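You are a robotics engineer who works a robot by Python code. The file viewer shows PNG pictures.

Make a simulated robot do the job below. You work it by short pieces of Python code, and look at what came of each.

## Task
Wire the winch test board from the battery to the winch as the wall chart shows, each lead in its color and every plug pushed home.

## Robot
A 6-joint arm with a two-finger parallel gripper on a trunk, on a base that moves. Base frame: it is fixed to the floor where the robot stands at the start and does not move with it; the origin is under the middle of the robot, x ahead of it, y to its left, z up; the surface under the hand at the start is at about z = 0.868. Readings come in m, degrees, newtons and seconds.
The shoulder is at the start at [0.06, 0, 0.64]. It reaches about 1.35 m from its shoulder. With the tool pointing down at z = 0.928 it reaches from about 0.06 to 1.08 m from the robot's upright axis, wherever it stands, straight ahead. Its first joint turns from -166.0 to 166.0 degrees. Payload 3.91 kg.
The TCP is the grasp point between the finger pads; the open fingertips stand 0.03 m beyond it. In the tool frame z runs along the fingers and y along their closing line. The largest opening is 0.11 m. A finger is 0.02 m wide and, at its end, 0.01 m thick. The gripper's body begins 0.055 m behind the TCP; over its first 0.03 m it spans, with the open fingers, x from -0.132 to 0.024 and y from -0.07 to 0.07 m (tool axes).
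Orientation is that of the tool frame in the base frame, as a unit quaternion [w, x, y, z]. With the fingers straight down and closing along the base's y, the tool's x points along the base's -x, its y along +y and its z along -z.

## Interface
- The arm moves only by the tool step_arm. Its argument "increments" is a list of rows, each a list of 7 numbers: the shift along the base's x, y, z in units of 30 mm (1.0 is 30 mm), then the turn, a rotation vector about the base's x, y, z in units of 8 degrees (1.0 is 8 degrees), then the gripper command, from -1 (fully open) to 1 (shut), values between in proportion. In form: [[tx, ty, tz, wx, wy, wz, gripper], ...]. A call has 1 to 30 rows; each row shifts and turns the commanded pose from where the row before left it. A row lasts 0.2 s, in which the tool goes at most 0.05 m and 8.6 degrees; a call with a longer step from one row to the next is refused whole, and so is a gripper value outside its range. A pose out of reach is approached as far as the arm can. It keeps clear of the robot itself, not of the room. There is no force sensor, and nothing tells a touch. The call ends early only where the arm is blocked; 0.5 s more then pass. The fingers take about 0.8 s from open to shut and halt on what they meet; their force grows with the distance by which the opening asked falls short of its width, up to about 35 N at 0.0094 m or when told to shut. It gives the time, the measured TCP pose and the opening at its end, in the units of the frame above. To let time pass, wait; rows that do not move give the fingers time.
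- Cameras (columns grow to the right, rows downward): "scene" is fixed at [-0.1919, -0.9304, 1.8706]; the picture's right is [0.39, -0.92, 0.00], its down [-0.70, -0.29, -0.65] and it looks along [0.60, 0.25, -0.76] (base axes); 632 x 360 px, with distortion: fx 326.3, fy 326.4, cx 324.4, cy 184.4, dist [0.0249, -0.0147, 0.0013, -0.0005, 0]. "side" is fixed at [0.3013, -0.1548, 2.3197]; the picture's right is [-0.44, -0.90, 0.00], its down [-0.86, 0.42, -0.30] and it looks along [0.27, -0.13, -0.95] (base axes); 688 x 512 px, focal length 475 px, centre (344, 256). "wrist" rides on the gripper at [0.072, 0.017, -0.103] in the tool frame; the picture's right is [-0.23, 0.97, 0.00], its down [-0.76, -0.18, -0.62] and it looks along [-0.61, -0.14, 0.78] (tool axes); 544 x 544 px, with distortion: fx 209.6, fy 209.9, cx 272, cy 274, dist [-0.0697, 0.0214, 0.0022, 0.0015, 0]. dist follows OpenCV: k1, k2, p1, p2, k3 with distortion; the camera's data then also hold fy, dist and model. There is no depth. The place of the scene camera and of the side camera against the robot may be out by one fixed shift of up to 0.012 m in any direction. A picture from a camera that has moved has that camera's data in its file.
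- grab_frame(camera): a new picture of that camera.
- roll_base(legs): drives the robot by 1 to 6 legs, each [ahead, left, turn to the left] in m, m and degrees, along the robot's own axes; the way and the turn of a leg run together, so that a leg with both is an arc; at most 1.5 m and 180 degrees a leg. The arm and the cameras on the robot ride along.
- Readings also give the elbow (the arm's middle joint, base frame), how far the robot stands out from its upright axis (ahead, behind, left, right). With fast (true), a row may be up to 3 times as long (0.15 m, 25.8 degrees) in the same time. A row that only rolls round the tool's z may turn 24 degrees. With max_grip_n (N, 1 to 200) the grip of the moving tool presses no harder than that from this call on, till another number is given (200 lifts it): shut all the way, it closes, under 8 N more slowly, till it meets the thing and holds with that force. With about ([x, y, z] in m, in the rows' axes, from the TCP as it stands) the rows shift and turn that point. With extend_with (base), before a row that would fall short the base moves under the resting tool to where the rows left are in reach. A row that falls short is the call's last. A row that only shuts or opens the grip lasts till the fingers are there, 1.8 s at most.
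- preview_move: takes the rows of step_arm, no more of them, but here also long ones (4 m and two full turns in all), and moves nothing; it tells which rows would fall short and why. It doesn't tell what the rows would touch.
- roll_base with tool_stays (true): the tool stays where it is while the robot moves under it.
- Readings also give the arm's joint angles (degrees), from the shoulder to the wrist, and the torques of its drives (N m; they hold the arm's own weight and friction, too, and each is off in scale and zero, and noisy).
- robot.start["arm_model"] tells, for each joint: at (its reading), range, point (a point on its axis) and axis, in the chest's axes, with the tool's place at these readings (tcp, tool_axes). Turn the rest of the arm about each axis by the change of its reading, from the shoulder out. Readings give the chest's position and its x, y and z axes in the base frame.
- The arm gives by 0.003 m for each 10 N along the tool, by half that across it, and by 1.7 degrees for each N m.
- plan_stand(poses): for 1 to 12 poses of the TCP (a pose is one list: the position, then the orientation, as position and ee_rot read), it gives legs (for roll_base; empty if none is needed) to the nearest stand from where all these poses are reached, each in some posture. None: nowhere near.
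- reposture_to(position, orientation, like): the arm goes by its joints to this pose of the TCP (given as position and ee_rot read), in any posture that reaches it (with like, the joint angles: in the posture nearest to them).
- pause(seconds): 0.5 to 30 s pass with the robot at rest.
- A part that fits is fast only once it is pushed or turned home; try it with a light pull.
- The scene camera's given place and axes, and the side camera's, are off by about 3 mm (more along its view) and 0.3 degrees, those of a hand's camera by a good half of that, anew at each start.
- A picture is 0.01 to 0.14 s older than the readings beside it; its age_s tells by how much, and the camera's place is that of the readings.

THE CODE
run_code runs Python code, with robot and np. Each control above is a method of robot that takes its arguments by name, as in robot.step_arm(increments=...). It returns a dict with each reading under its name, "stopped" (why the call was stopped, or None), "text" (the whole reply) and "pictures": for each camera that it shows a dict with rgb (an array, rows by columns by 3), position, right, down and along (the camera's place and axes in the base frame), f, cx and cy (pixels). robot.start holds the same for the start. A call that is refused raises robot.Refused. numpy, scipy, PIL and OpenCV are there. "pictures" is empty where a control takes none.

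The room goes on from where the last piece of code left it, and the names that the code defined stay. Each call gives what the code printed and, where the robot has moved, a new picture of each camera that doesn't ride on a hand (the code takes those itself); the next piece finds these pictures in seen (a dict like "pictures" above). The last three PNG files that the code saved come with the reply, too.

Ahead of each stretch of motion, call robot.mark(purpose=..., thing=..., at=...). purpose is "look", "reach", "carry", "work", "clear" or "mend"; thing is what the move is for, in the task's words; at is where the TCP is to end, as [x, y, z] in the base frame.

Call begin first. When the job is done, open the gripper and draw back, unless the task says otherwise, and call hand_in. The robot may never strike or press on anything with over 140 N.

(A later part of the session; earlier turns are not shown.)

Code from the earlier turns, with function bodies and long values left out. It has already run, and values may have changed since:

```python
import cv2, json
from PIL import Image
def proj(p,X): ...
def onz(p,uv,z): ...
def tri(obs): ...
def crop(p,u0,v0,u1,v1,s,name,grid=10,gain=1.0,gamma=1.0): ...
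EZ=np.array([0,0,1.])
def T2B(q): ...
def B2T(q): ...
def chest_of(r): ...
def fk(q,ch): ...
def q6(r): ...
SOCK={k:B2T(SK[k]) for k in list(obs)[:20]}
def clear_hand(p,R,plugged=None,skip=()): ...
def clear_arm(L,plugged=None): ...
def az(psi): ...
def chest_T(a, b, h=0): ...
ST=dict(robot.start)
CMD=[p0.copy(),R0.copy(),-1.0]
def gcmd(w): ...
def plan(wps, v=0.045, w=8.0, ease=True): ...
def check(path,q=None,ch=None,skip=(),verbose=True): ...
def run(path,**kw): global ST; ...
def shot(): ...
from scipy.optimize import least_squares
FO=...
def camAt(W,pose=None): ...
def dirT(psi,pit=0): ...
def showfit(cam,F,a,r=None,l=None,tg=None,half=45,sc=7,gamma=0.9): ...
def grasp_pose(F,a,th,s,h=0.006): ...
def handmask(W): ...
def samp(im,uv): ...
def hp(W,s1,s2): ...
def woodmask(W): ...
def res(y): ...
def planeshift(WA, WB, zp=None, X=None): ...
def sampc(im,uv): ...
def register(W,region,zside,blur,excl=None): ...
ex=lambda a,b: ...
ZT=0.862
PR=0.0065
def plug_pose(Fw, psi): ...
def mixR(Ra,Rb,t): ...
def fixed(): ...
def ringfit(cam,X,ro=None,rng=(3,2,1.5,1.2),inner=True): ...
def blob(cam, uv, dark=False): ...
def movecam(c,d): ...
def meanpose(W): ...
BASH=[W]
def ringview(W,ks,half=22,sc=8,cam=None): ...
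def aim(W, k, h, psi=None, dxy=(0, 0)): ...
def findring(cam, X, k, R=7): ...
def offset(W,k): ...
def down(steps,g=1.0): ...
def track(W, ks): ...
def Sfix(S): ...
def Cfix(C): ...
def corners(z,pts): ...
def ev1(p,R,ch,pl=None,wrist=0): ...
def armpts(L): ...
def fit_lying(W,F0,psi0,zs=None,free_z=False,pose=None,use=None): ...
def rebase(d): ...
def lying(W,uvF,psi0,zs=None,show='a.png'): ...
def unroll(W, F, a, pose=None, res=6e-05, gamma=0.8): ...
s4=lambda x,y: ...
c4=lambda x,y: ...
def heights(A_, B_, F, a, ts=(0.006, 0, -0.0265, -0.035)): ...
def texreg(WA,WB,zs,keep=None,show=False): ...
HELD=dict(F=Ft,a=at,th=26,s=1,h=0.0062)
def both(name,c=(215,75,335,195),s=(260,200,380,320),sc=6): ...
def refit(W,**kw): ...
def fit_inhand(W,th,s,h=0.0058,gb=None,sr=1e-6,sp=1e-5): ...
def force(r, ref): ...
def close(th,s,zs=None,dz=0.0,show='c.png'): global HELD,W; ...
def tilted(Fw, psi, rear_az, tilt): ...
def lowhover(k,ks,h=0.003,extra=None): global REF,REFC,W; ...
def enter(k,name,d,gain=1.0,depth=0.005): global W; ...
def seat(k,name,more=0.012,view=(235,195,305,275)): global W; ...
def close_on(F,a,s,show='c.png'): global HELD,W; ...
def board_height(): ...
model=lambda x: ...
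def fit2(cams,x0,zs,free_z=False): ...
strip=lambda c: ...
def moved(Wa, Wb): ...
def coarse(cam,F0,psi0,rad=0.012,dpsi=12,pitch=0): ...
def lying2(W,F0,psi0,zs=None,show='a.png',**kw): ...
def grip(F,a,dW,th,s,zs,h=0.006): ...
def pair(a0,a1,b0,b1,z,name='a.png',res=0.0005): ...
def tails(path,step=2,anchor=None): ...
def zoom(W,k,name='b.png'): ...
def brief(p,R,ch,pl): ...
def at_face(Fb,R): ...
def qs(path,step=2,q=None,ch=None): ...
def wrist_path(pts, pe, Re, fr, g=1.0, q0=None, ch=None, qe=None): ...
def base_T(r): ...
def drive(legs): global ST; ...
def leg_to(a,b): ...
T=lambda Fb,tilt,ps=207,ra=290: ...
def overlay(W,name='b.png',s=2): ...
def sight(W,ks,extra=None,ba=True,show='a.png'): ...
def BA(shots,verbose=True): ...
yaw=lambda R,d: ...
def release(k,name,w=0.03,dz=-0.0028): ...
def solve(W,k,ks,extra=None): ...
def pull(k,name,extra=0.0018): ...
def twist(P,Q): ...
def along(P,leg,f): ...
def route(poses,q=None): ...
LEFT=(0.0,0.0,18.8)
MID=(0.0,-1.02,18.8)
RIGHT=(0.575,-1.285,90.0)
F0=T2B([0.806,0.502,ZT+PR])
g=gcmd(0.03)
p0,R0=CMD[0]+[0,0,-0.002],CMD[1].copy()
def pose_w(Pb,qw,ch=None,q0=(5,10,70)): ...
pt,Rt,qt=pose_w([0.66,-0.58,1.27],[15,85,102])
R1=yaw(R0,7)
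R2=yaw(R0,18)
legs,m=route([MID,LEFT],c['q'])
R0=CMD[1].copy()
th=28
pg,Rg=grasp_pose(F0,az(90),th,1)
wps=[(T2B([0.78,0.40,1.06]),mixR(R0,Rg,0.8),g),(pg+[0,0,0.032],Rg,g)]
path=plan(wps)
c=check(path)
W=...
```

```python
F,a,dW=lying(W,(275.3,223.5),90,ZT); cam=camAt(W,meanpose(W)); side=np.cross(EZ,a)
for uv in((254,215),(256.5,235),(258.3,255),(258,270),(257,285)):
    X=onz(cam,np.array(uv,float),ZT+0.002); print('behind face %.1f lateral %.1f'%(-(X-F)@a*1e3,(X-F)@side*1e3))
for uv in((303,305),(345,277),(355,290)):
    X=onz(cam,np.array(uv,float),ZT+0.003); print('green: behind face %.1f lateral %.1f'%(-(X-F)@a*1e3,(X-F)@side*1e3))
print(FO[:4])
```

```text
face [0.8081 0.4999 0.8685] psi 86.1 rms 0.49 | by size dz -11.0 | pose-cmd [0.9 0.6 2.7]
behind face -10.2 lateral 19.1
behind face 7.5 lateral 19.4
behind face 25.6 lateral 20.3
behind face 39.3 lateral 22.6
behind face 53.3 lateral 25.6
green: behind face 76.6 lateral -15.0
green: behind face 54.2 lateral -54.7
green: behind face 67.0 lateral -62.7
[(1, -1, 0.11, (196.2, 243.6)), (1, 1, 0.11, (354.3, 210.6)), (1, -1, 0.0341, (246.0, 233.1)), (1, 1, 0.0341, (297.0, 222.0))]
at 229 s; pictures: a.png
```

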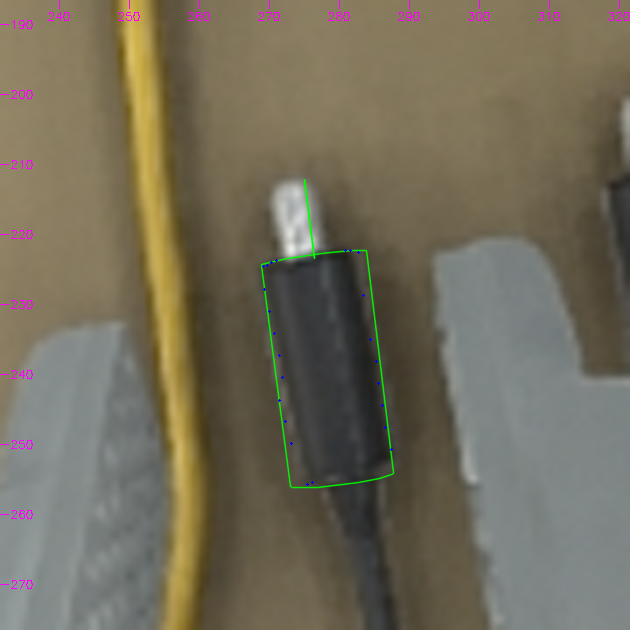

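```python
def byeye(W,uF,uT,zs):
    cam=camAt(W,meanpose(W)); A,B=[onz(cam,np.array(u,float),zs+PR) for u in(uF,uT)]; a=(A-B)/np.linalg.norm(A-B); t=B2T(a)
    print('face',B2T(A),'psi %.1f'%np.degrees(np.arctan2(t[1],t[0]))); return A,a
F1,a=byeye(W,(273.3,213.5),(282.3,260),ZT); F=F1+a*((F-F1)@a); print(B2T(F))
pg,Rg=grasp_pose(F,a,th,1,0.006); pg=pg-dW*[1,1,0.7]; g=gcmd(0.018)
path=plan([(pg+[0,0,0.011],Rg,g)],v=0.012); c=check(path+[(pg,Rg,g)]); run(path)
W=shot(); cam=camAt(W,meanpose(W)); p,R=meanpose(W); im=crop(W,230,185,320,285,8,None,gamma=0.6)
for y in(-0.019,-0.009,0.009,0.019):
    for x in np.linspace(-0.01,0.01,5):
        X=p+R@[x,y,0.03]; X[2]=ZT+(0.002 if abs(y)>0.01 else PR); uv=proj(cam,X); cv2.circle(im,tuple(int(round(t)) for t in (uv-[230,185]+0.5)*8),2,(0,255,0),-1)
Image.fromarray(im).save('a.png')
```

```text
face [0.8072 0.5085 0.8685] psi 90.0
[0.8071 0.4999 0.8685]
n=3 hand 15 housing/table@2 arm 51 wrist/sill@2 self 32 jm 49 dq 1 min|j6| 65 q [ -8.  21.  85.  28.  65. 105.]
t=229.9 TCP(bench) [0.8063 0.4698 0.9056] err mm [0.  0.3 2.8] deg [ 0.14 -0.05 -0.07] open 0.0176 q [ -8.   20.4  83.7  27.9  65.7 105.4] stopped None
at 230 s; pictures: scene, side, a.png
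```

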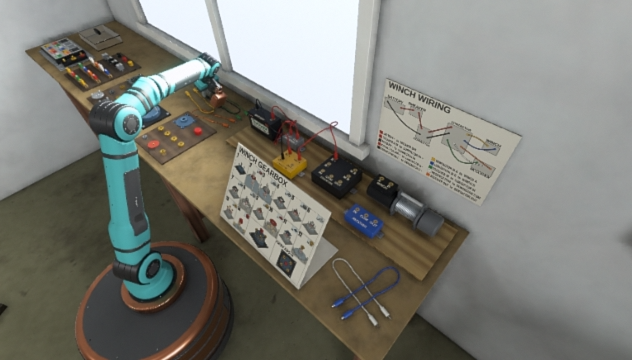

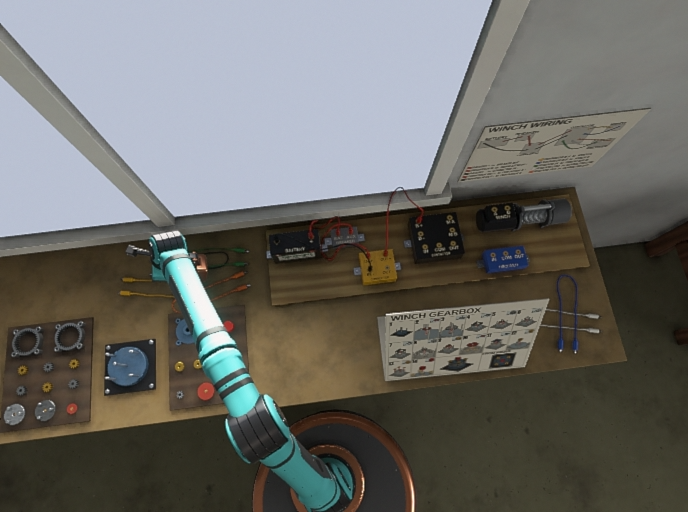

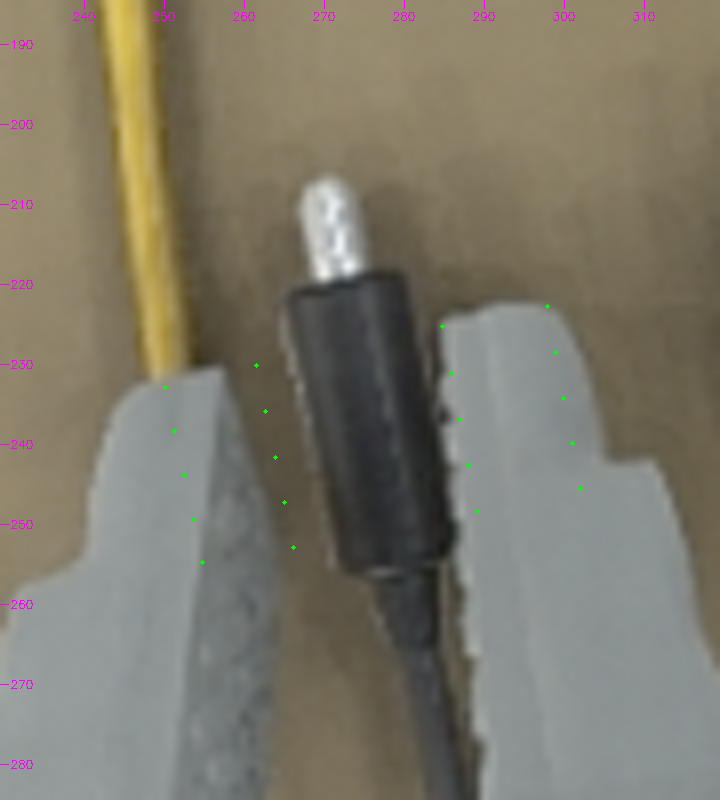

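```python
pg2=pg+Rg[:,1]*0.002+[0,0,-0.0008]
run([(pg2+[0,0,0.007],Rg,g),(pg2,Rg,g)]); close(th,1,ZT); Wc=W
p0,R0=CMD[0].copy(),CMD[1].copy()
p2,R2=tilted(T2B([0.72,0.15,1.48]),134,219,35)
pts=[p0+[0,0,0.05],T2B([0.80,0.43,1.06]),T2B([0.785,0.385,1.20]),T2B([0.76,0.33,1.33]),T2B([0.725,0.25,1.43])]
wps=wrist_path(pts,p2,R2,[0.04,0.25,0.45,0.65,0.85])
path=plan(wps,v=0.034,w=6.5); c=check(path); tails(path,3)
```

```text
t=230.9 TCP(bench) [0.808  0.4688 0.8909] err mm [-0.3 -0.7 -0.1] deg [-0.03 -0.1   0.01] open 0.0176 q [ -7.9  20.7  84.7  28.2  64.6 104.6] stopped None
t=231.4 TCP(bench) [0.808  0.4688 0.8907] err mm [-0.3 -0.7 -0.3] deg [ 0.03 -0.01  0.03] open 0.0113 q [ -7.9  20.8  84.7  28.1  64.6 104.6] stopped None
corner above surface -1.5 mm
in hand: ahead 20.5 side -0.5 range 0.0 pitch -0.0 rms 0.22
n=23 hand 27 body/sill@0 arm 57 wrist/sill@0 self 33 jm 39 dq 5 min|j6| 65 q [ -9.   1.  55. -54.  76.  83.]
[0.808 0.499 0.884] tail az 271 el 0 | hand az 267 el 62 
[0.808 0.479 0.977] tail az 276 el 8 | hand az 243 el 66 
[0.804 0.441 1.066] tail az 278 el 19 | hand az 214 el 65 
[0.799 0.407 1.159] tail az 276 el 28 | hand az 195 el 58 
[0.789 0.367 1.25 ] tail az 270 el 37 | hand az 181 el 49 
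[0.773 0.314 1.336] tail az 259 el 45 | hand az 171 el 39 
[0.75  0.244 1.409] tail az 242 el 52 | hand az 161 el 29 
[0.724 0.163 1.472] tail az 222 el 55 | hand az 151 el 21 
[0.72 0.15 1.48] tail az 219 el 55 | hand az 150 el 20
at 232 s; pictures: scene, side, c.png
```

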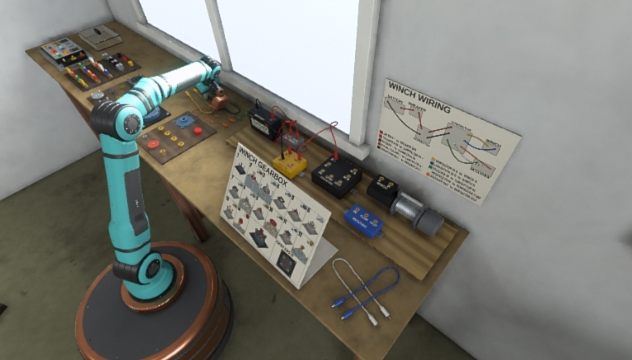

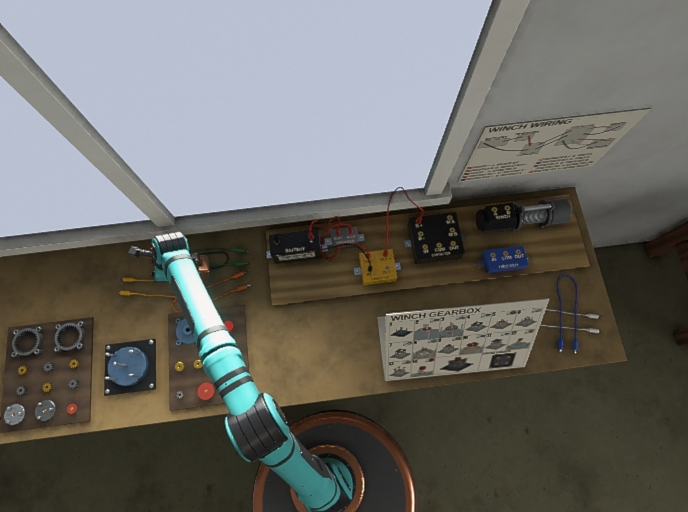

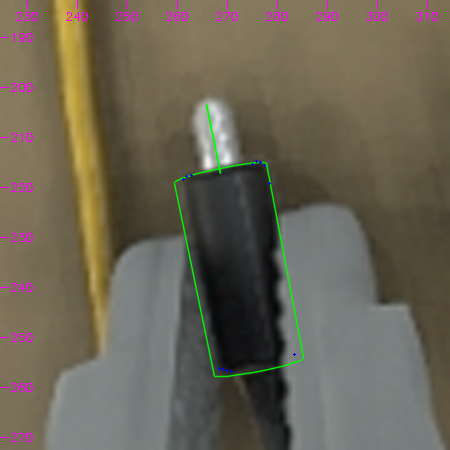

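```python
robot.mark(purpose='carry',thing='black lead, plug to connector OUT -',at=[float(v) for v in T2B(SOCK['cOUT-']+[0,0,0.06])])
run(path[:16]); rest=path[16:]; W=shot(); moved(Wc,W)
S,C=fixed(); i1=crop(C,150,0,300,150,5,None,grid=20,gamma=0.6); i2=crop(S,110,180,290,330,5,None,grid=20,gamma=0.6); Image.fromarray(np.hstack([i1,i2])).save('a.png')
```

```text
t=235.3 TCP(bench) [0.7489 0.3065 1.3647] err mm [-0.5  0.2 -1.2] deg [-0.    0.06  0.01] open 0.0113 q [-13.1   5.8  59.2 -30.7  73.6  89.2] stopped None
shift in hand [-0.2  0.4 -0.1] rms 0.26 opening 0.0113 0.0113
at 236 s; pictures: scene, side, a.png
```

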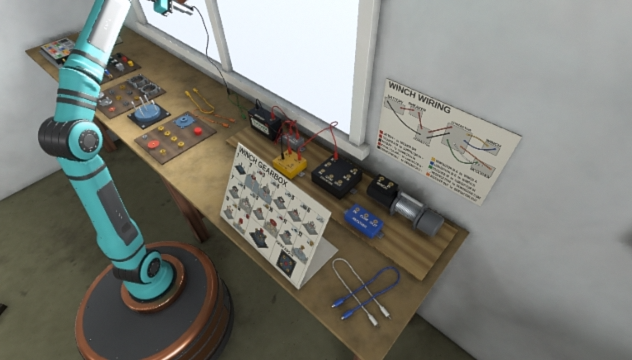

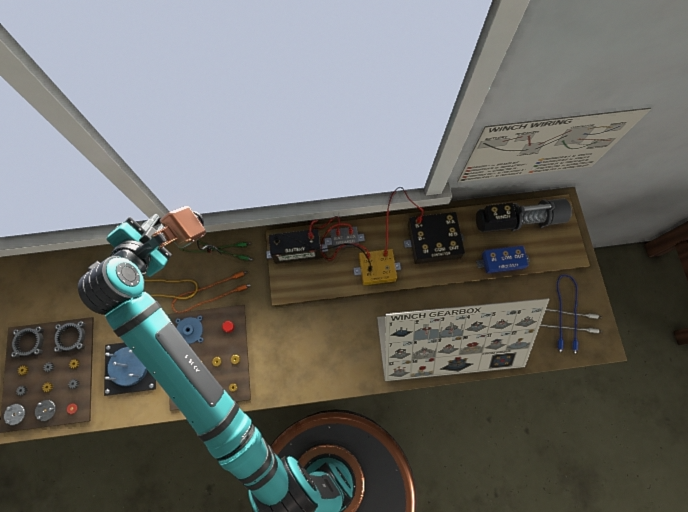

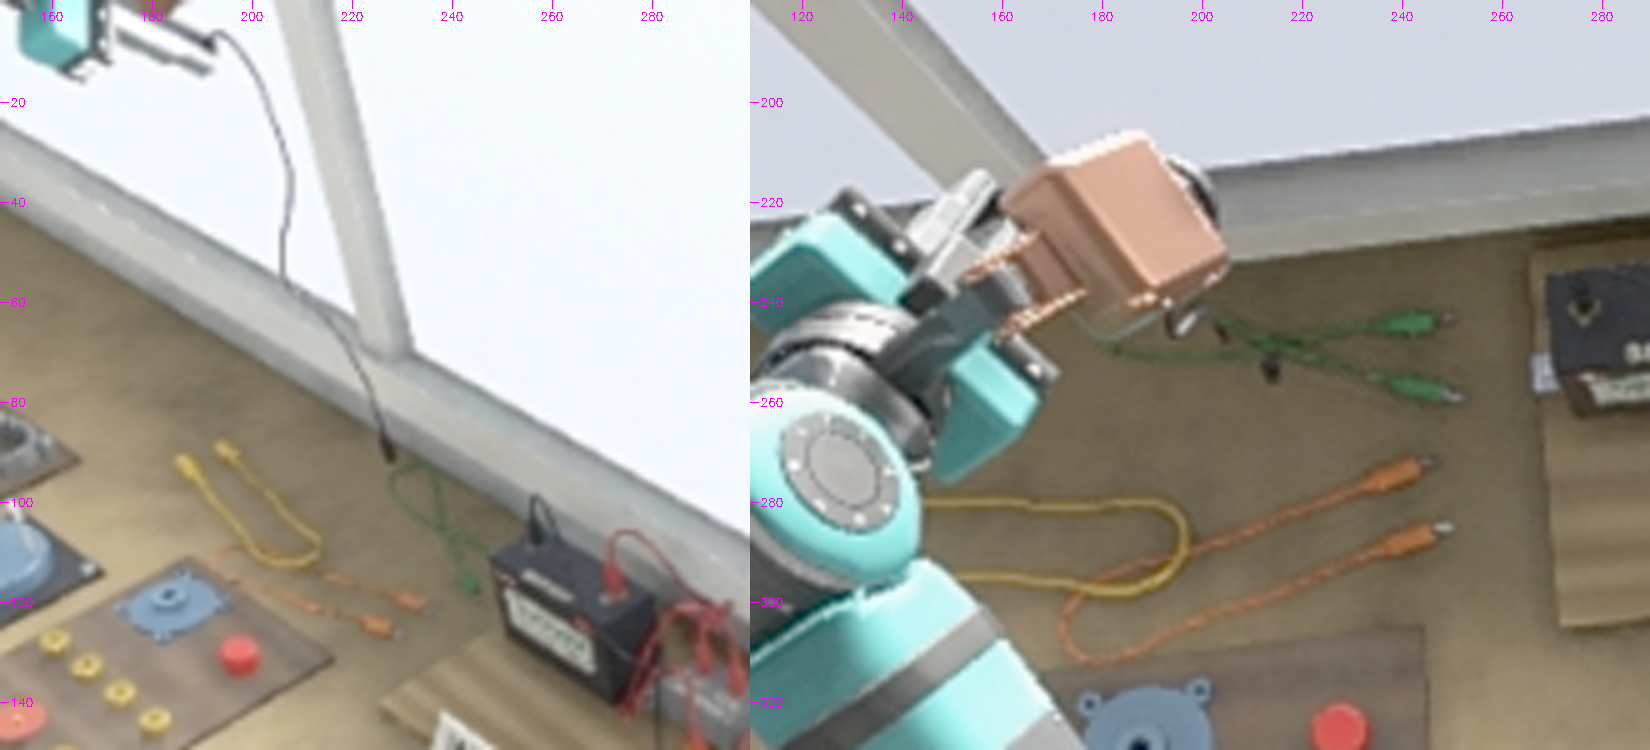

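```python
run(rest); legs,m=route([MID,RIGHT])
if m>0.05:
    r=drive(legs); print(r['text'][-40:])
    W=shot(); moved(Wc,W); overlay(W)
    S,C=both('a.png',c=(300,60,440,260),s=(480,130,688,330),sc=4)
```

```text
t=241.1 TCP(bench) [0.6897 0.1575 1.5062] err mm [-0.3  0.1  2.4] deg [-0.14 -0.07  0.03] open 0.0113 q [ -9.4   1.3  54.5 -53.9  76.1  82.7] stopped None
drive: hand 240 housing/wall arm 176 upper/table legs 79 tcp a [0.64 0.69] end [ 0.637 -0.612  1.508]
t=250.1 TCP(bench) [ 0.6376 -0.5947  1.5044] err mm [ 0.2 -0.2  0.2] deg [-0.03 -0.15 -0.06] open 0.0113 q [ -9.4   1.1  54.7 -53.9  76.   82.8] stopped None
base (bench) [ 0.575 -1.27  89.9  ]
 [0.0006, 0.0027, 1.0]]
cut short: leg 2
shift in hand [-0.2  0.4 -0.1] rms 0.21 opening 0.0113 0.0113
at 251 s; pictures: scene, side, b.png, a.png
```

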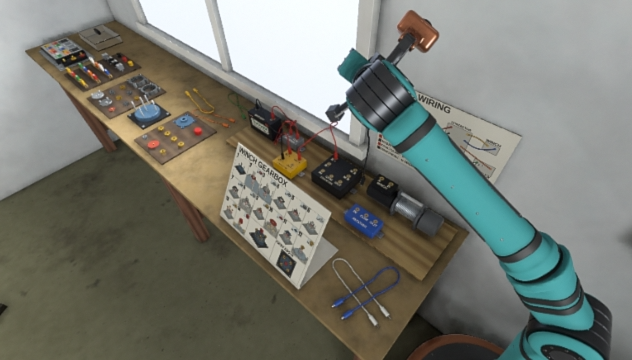

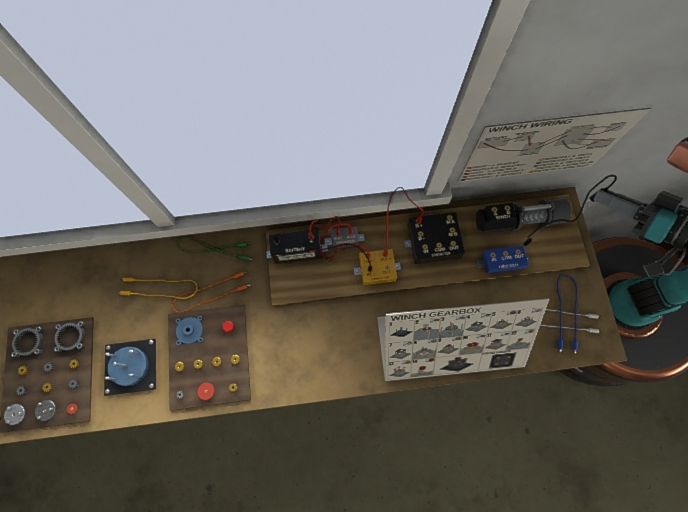

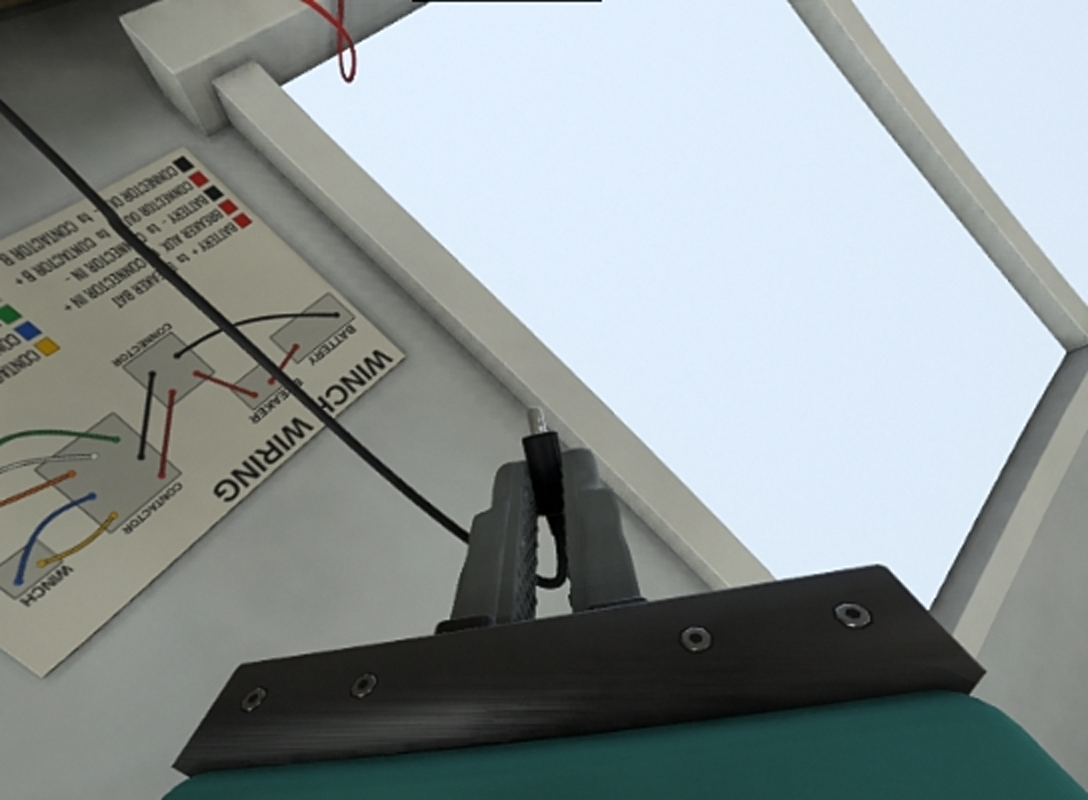

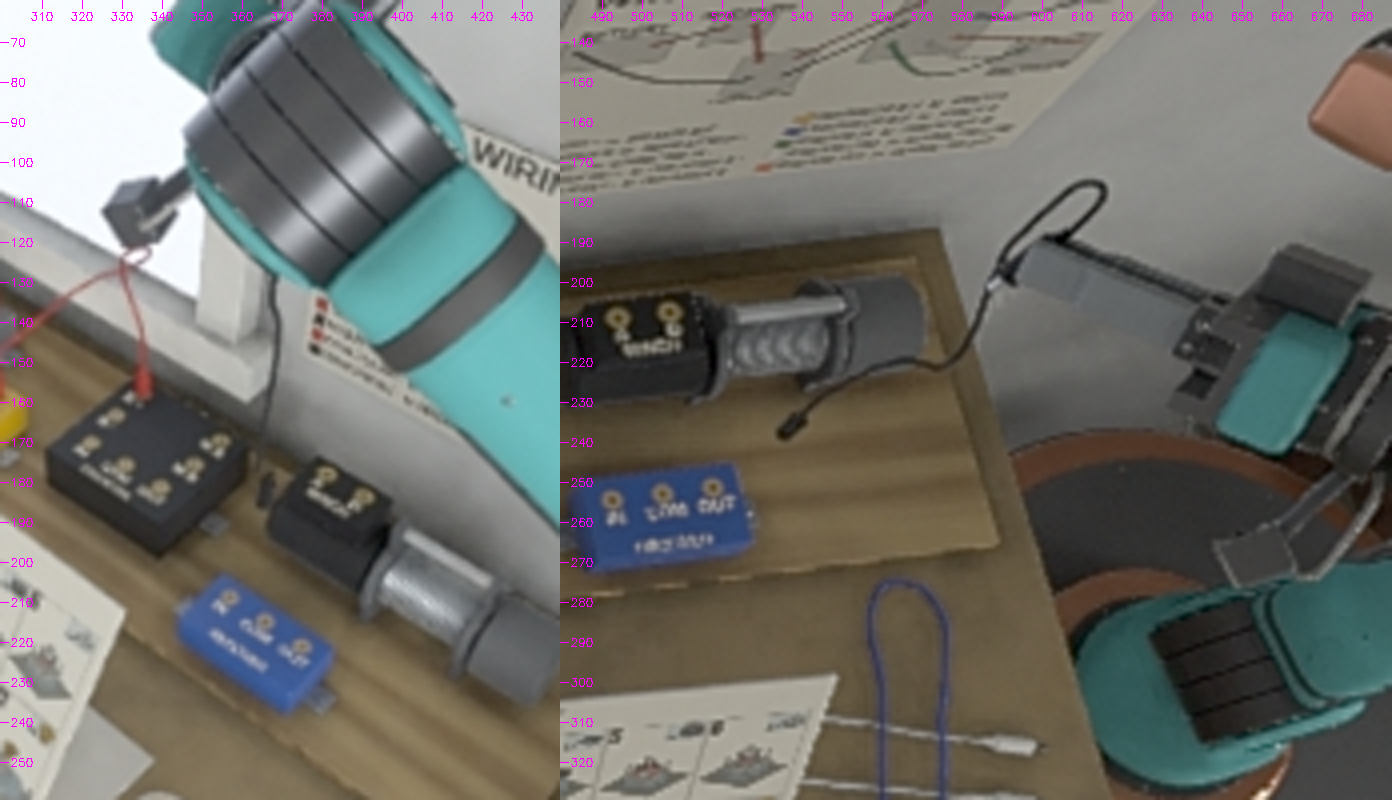

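```python
Fh=B2T(CMD[0]+CMD[1]@HELD['F'])
X,e=tri([(Cfix(C),np.array([366.,182.])),(Sfix(S),np.array([537.5,236.]))]); print(B2T(X)-Fh,e)
ims=[]
for i in range(3):
    S,C=fixed(); ims.append(np.vstack([crop(C,345,160,390,205,6,None,gamma=0.6),crop(S,515,215,560,260,6,None,gamma=0.6)]))
Image.fromarray(np.hstack(ims)).save('a.png')
k='cOUT-'
for psi in(240,245,250,255,262): print(psi,ev1(*plug_pose(T2B(SOCK[k]),psi),chest_of(ST)))
```

```text
[ 0.0396 -0.0448 -0.3539] [array([ 2.1, -1.4]), array([-1. ,  2.7])]
240 hand=21 body/contactor | q=[  3  22  87 -64  26  75] arm=29 fore/card self=53
245 hand=20 body/contactor | q=[  4  21  88 -61  21  69] arm=41 fore/card self=54
250 hand=20 body/contactor | q=[  6  21  88 -54  16  60] arm=54 fore/card self=55
255 hand=20 body/contactor | q=[  7  21  89 -40  11  43] arm=58 wrist/contactor self=55
262 hand=20 body/contactor | q=[ 9 20 89  5  8 -5] arm=50 wrist/contactor self=56
at 255 s; pictures: a.png
```

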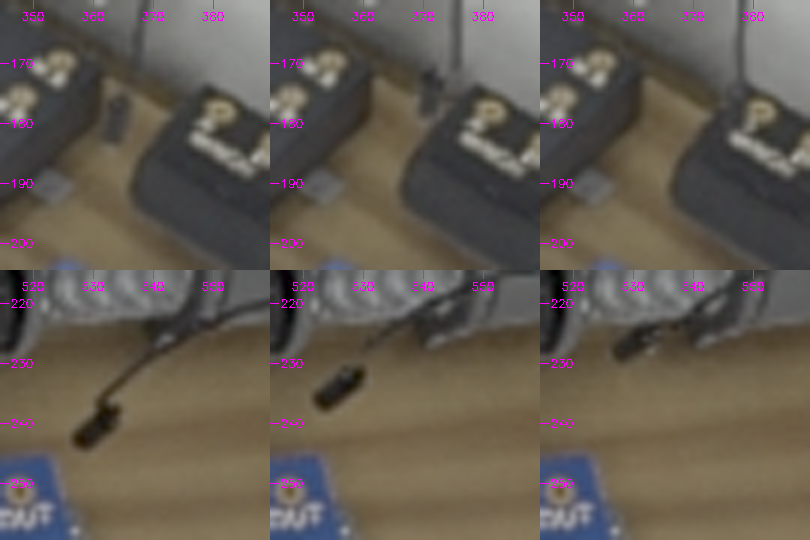

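```python
psi=247; p3,R3=plug_pose(T2B(SOCK[k]+[0,0,0.036]),psi)
wps=[T([0.555,-0.575,1.33],32,228,312),T([0.545,-0.57,1.252],30,232,316),T([0.59,-0.49,1.195],28,236,320),T([0.645,-0.41,1.125],24,240,324),T([0.68,-0.33,1.045],17,243,328),T([0.712,-0.258,0.98],7,246,330),(p3,R3,1.)]
path=plan(wps,v=0.026,w=5); c=check(path); qs(path,2)
```

```text
n=30 hand 3 cam/card@18 arm 26 wrist/card@24 self 34 jm 40 dq 5 min|j6| 19 q [  5.  20.  85. -51.  21.  58.]
0 True [ 0.627 -0.596  1.494] [-10.   0.  58. -54.  75.  84.] self 34 hand 249 housing/wall arm 209 upper/table
2 True [ 0.594 -0.601  1.455] [-13.  -4.  67. -53.  70.  86.] self 36 hand 273 housing/wall arm 225 upper/table
4 True [ 0.568 -0.604  1.411] [-15.  -7.  75. -52.  64.  87.] self 39 hand 260 body/card arm 234 upper/table
6 True [ 0.55  -0.605  1.363] [-15. -10.  83. -51.  57.  87.] self 42 hand 215 body/card arm 239 upper/table
8 True [ 0.542 -0.603  1.312] [-15. -12.  90. -51.  52.  88.] self 44 hand 168 fing/card arm 221 wrist/card
10 True [ 0.544 -0.591  1.263] [-14. -12.  96. -52.  46.  89.] self 46 hand 120 fing/card arm 174 wrist/card
12 True [ 0.566 -0.552  1.239] [-10. -10.  96. -49.  40.  85.] self 48 hand 96 body/card arm 133 wrist/card
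14 True [ 0.59  -0.513  1.216] [ -6.  -7.  96. -47.  35.  82.] self 50 hand 62 cam/card arm 102 wrist/card
16 True [ 0.616 -0.478  1.187] [ -3.  -4.  96. -45.  30.  77.] self 52 hand 25 cam/card arm 80 wrist/card
18 True [ 0.639 -0.444  1.157] [  0.  -1.  95. -42.  26.  73.] self 53 hand 3 cam/card arm 58 wrist/card
20 True [ 0.656 -0.408  1.123] [  2.   3.  94. -42.  23.  70.] self 54 hand 20 cam/card arm 46 wrist/card
22 True [ 0.669 -0.373  1.088] [  3.   7.  93. -43.  21.  68.] self 54 hand 35 body/card arm 34 wrist/card
24 True [ 0.684 -0.336  1.056] [  4.  11.  91. -44.  20.  64.] self 55 hand 53 body/card arm 26 wrist/card
26 True [ 0.699 -0.297  1.024] [  5.  15.  88. -45.  19.  61.] self 55 hand 77 body/card arm 34 wrist/card
28 True [ 0.711 -0.263  0.988] [  5.  19.  86. -49.  20.  58.] self 55 hand 63 body/contactor arm 44 fore/card
29 True [ 0.713 -0.256  0.979] [  5.  20.  85. -51.  21.  58.] self 55 hand 56 body/contactor arm 43 fore/card
at 255 s; pictures: none, as the robot has not moved
```

```python
wps[2]=T([0.603,-0.49,1.205],28,238,320); wps[3]=T([0.665,-0.405,1.125],22,243,324); wps[4]=T([0.69,-0.32,1.045],14,245,328)
path=plan(wps,v=0.026,w=5); c=check(path)
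if c['hand']>0.022 and c['arm']>0.025:
    run(path[:26]); rest=path[26:]; W=shot(); moved(Wc,W); overlay(W)
    S,C=both('a.png',c=(280,150,380,270),s=(400,210,530,330),sc=6)
```

```text
n=31 hand 23 cam/card@18 arm 33 wrist/card@26 self 34 jm 40 dq 5 min|j6| 19 q [  5.  20.  85. -51.  21.  58.]
t=263.3 TCP(bench) [ 0.6914 -0.3341  1.0593] err mm [ 1.6 -3.7  0.5] deg [ 0.27 -0.2   0.03] open 0.0113 q [  4.6  10.4  91.1 -41.4  19.   59.5] stopped None
shift in hand [-0.2  0.6 -0.1] rms 0.28 opening 0.0113 0.0113
at 265 s; pictures: scene, side, b.png, a.png
```

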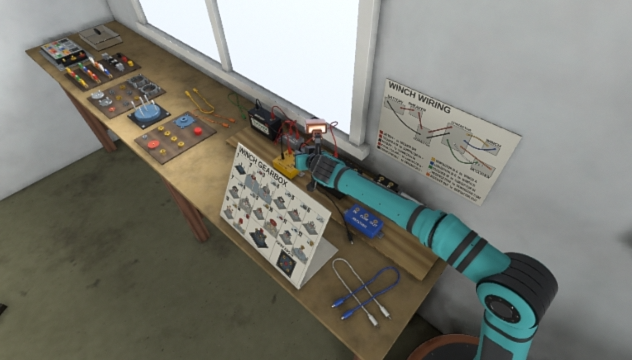

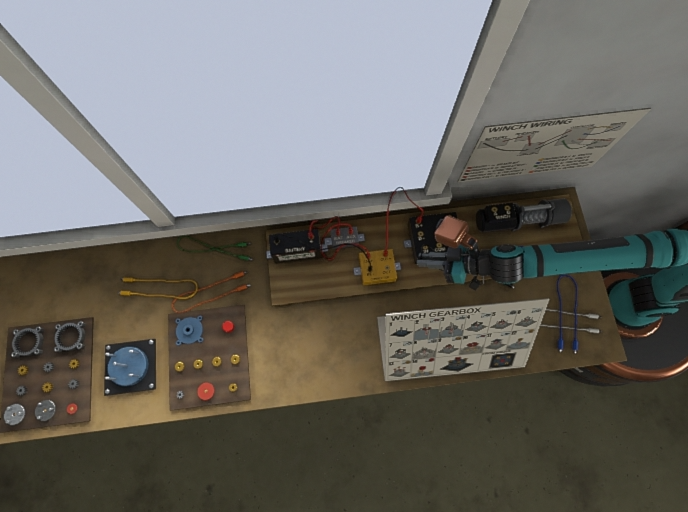

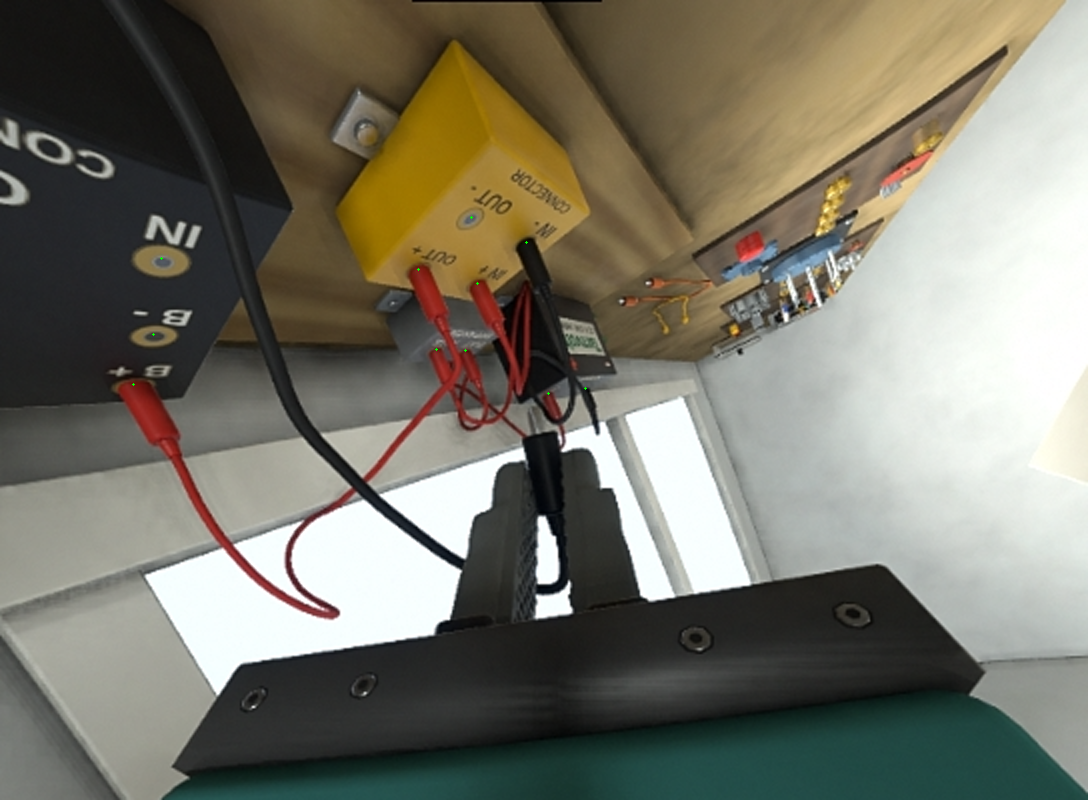

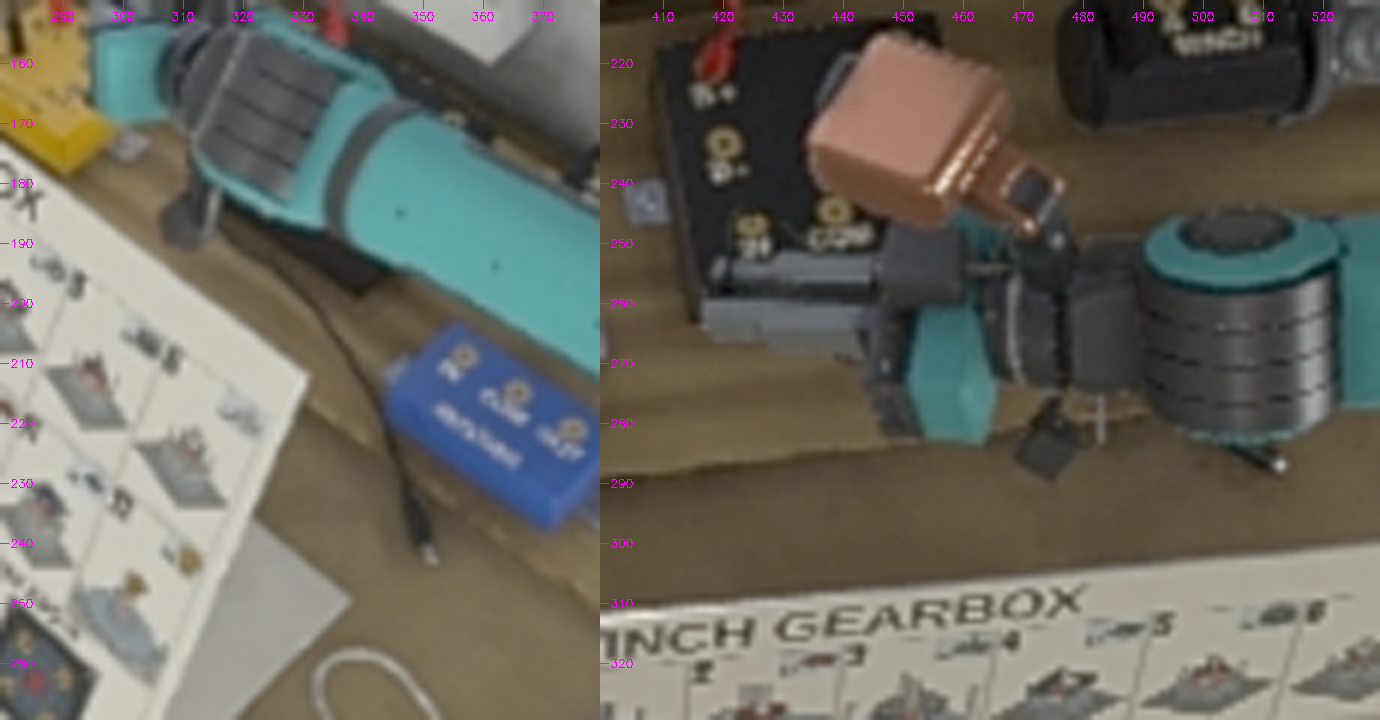

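```python
wps=[T([0.67,-0.40,1.13],20,243,324),T([0.60,-0.48,1.215],26,238,320),T([0.527,-0.515,1.243],28,235,318),T([0.60,-0.47,1.205],26,239,321),T([0.665,-0.40,1.12],20,244,325),T([0.688,-0.33,1.035],12,246,328),T([0.712,-0.262,0.975],6,247,330),(p3,R3,1.)]
path=plan(wps,v=0.026,w=5); c=check(path)
if c['hand']>0.02 and c['arm']>0.025:
    n=len(path)-4; robot.mark(purpose='mend',thing='black lead, lay its free plug clear of the board edge',at=[float(v) for v in path[n-1][0]])
    run(path[:n]); rest=path[n:]; W=shot(); moved(Wc,W)
    S,C=both('a.png',c=(280,150,380,270),s=(400,210,530,330),sc=6)
```

```text
n=34 hand 23 cam/card@22 arm 30 wrist/card@28 self 47 jm 52 dq 3 min|j6| 18 q [  5.  20.  85. -51.  21.  58.]
t=271.5 TCP(bench) [ 0.6956 -0.3217  1.035 ] err mm [ 2.  -0.5  1.4] deg [0.04 0.31 0.08] open 0.0113 q [  4.9  12.1  91.2 -42.6  18.3  57.6] stopped None
shift in hand [-0.1  0.6 -0.1] rms 0.31 opening 0.0113 0.0113
at 272 s; pictures: scene, side, a.png
```

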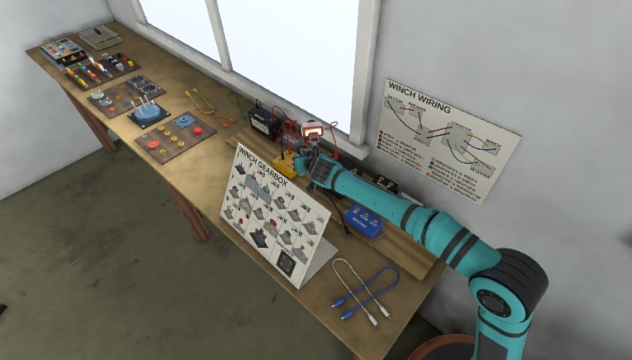

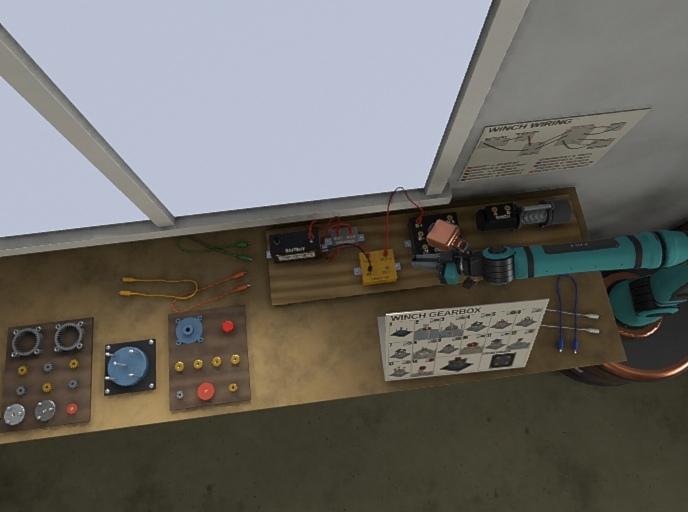

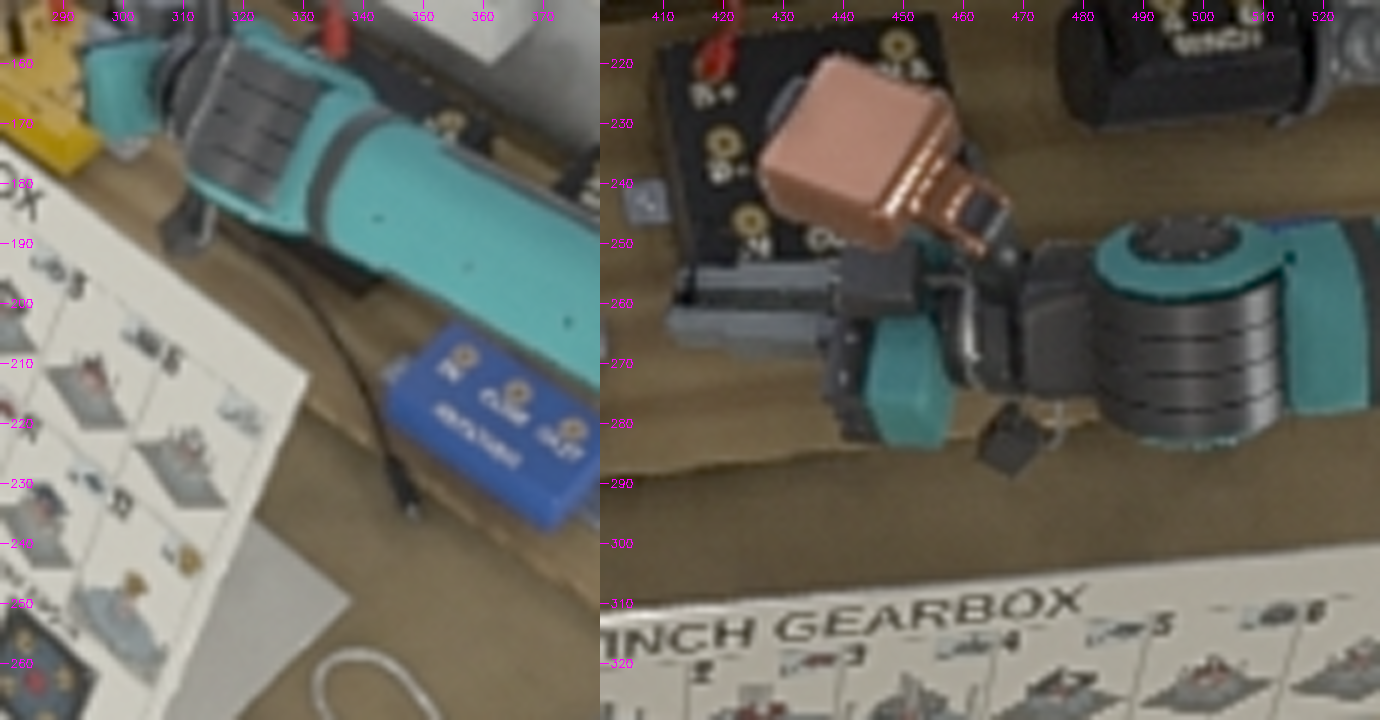

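```python
print(B2T(onz(Cfix(C),np.array([348.,234.5]),0.866)))
wps=[T([0.675,-0.365,1.13],24,236,318),T([0.605,-0.41,1.222],32,218,300),T([0.535,-0.45,1.252],35,206,290),T([0.605,-0.425,1.212],33,218,300),T([0.678,-0.375,1.13],27,236,314),T([0.697,-0.315,1.04],14,244,324),T([0.715,-0.258,0.977],6,247,330),(p3,R3,1.)]
path=plan(wps,v=0.026,w=5); c=check(path)
if c['hand']>0.02 and c['arm']>0.025:
    n=len(path)-4; robot.mark(purpose='mend',thing='black lead, lay its free plug clear of the board edge',at=[float(v) for v in path[n-1][0]])
    run(path[:n]); rest=path[n:]; W=shot(); moved(Wc,W)
    S,C=both('a.png',c=(280,150,380,270),s=(400,210,530,330),sc=6)
```

```text
[ 0.6413 -0.5952  0.866 ]
n=33 hand 19 cam/card@22 arm 32 wrist/card@0 self 28 jm 45 dq 6 min|j6| 19 q [  5.  20.  85. -51.  21.  58.]
at 272 s; pictures: none, as the robot has not moved
```

```python
wps[3]=T([0.612,-0.422,1.218],33,219,300); wps[4]=T([0.685,-0.372,1.133],27,237,314); wps[0]=T([0.682,-0.365,1.13],24,237,318)
path=plan(wps,v=0.026,w=5); c=check(path)
if c['hand']>0.02 and c['arm']>0.025:
    n=len(path)-4; robot.mark(purpose='mend',thing='black lead, lay its free plug clear of the board edge',at=[float(v) for v in path[n-1][0]])
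    run(path[:n]); rest=path[n:]; W=shot(); moved(Wc,W)
    S,C=both('a.png',c=(280,150,380,270),s=(400,210,530,330),sc=6)
```

```text
n=34 hand 26 cam/card@6 arm 32 wrist/card@0 self 28 jm 45 dq 7 min|j6| 19 q [  5.  20.  85. -51.  21.  58.]
t=278.2 TCP(bench) [ 0.6961 -0.3188  1.0436] err mm [-2.2 -3.2  3.2] deg [0.09 0.13 0.14] open 0.0113 q [  4.8  12.2  90.3 -44.2  18.8  60.6] stopped None
shift in hand [-0.   0.7 -0. ] rms 0.19 opening 0.0113 0.0113
at 278 s; pictures: scene, side, a.png
```

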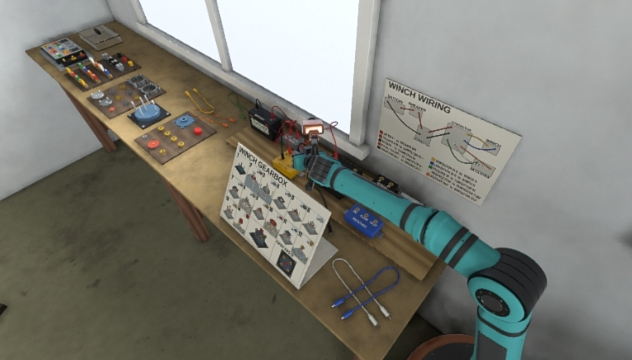

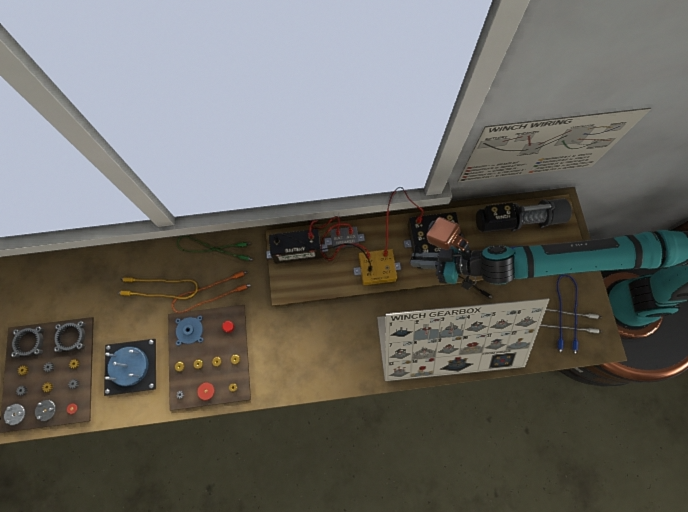

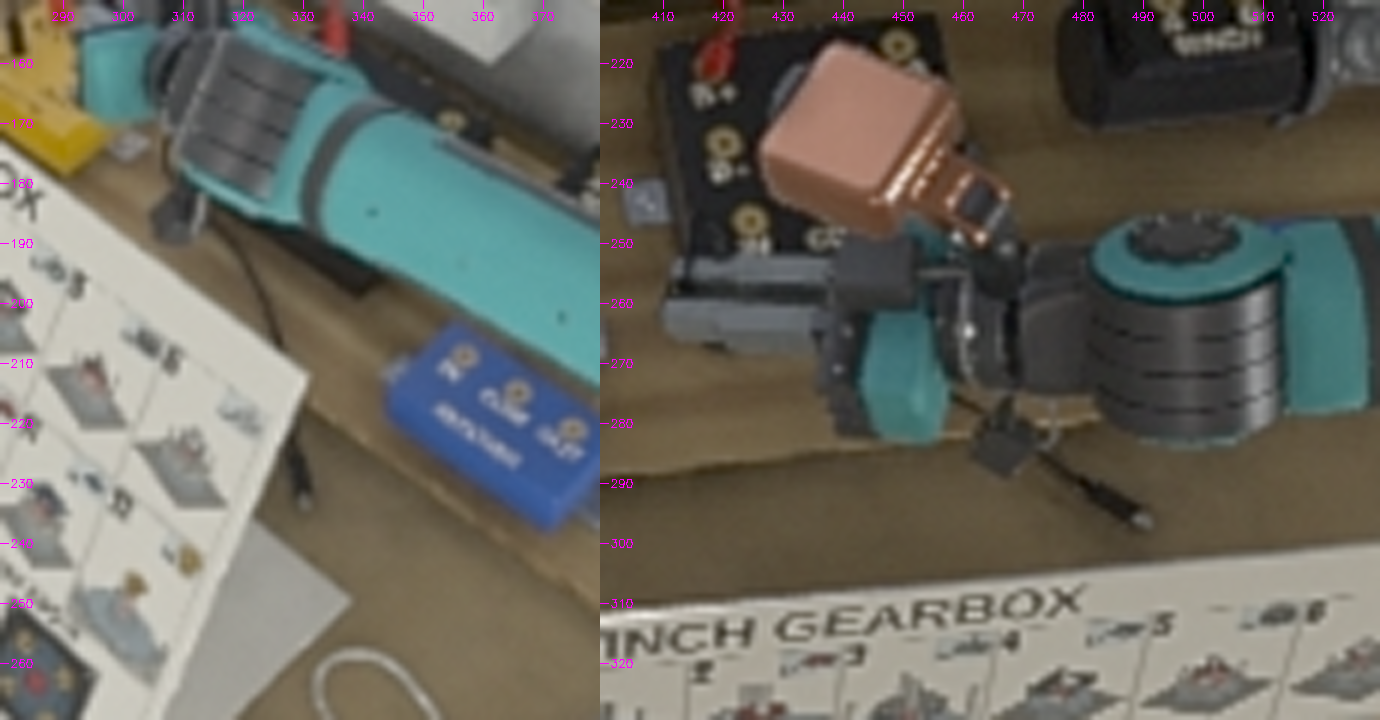

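```python
sight(W,['cOUT-','kIN','B-']); BASH.append(W)
robot.mark(purpose='carry',thing='black lead, plug to connector OUT -',at=[float(v) for v in p3])
run(rest); W=shot(); moved(Wc,W); d=solve(W,k,['cOUT-']); overlay(W)
S,C=both('a.png',c=(280,150,380,270),s=(380,210,510,330),sc=6)
```

```text
cOUT- [-0.2 -0.6] r 8.0 e 0.07 f 1.00; kIN [-0.4 -0.9] r 7.2 e 0.12 f 1.00; B- [-0.1 -0.7] r 7.4 e 0.07 f 1.00; 
t=279.6 TCP(bench) [ 0.7155 -0.2559  0.9802] err mm [2.1 0.4 1.6] deg [-0.01 -0.03  0.  ] open 0.0113 q [  5.   19.8  85.6 -50.4  20.6  57.1] stopped None
shift in hand [-0.2  0.4 -0.1] rms 0.40 opening 0.0113 0.0113
cOUT- [-0.8 -1.7] r 7.7 e 0.08 f 1.00; 
rms 0.67 mount [ 0.4 -1.4  1.2] [ 0.18 -0.1  -0.1 ] scale 0.0019
shot 101 d [-0.   0.4  1. ] [ 0.01 -0.    0.  ] {'cOUT-': (0.0, 0.0)}
in hand: ahead 20.3 side -0.1 range 0.0 pitch 0.0 rms 0.40
pin tip - socket (mm) [ 1.3  0.8 29.3] toward hand -1.3 sideways 0.9 axis [ 0.1 -0. ]
sigma [0.6 1.2 0.5] pose-cmd [1.7 0.6 2.5]
at 280 s; pictures: scene, side, c.png, b.png, a.png
```

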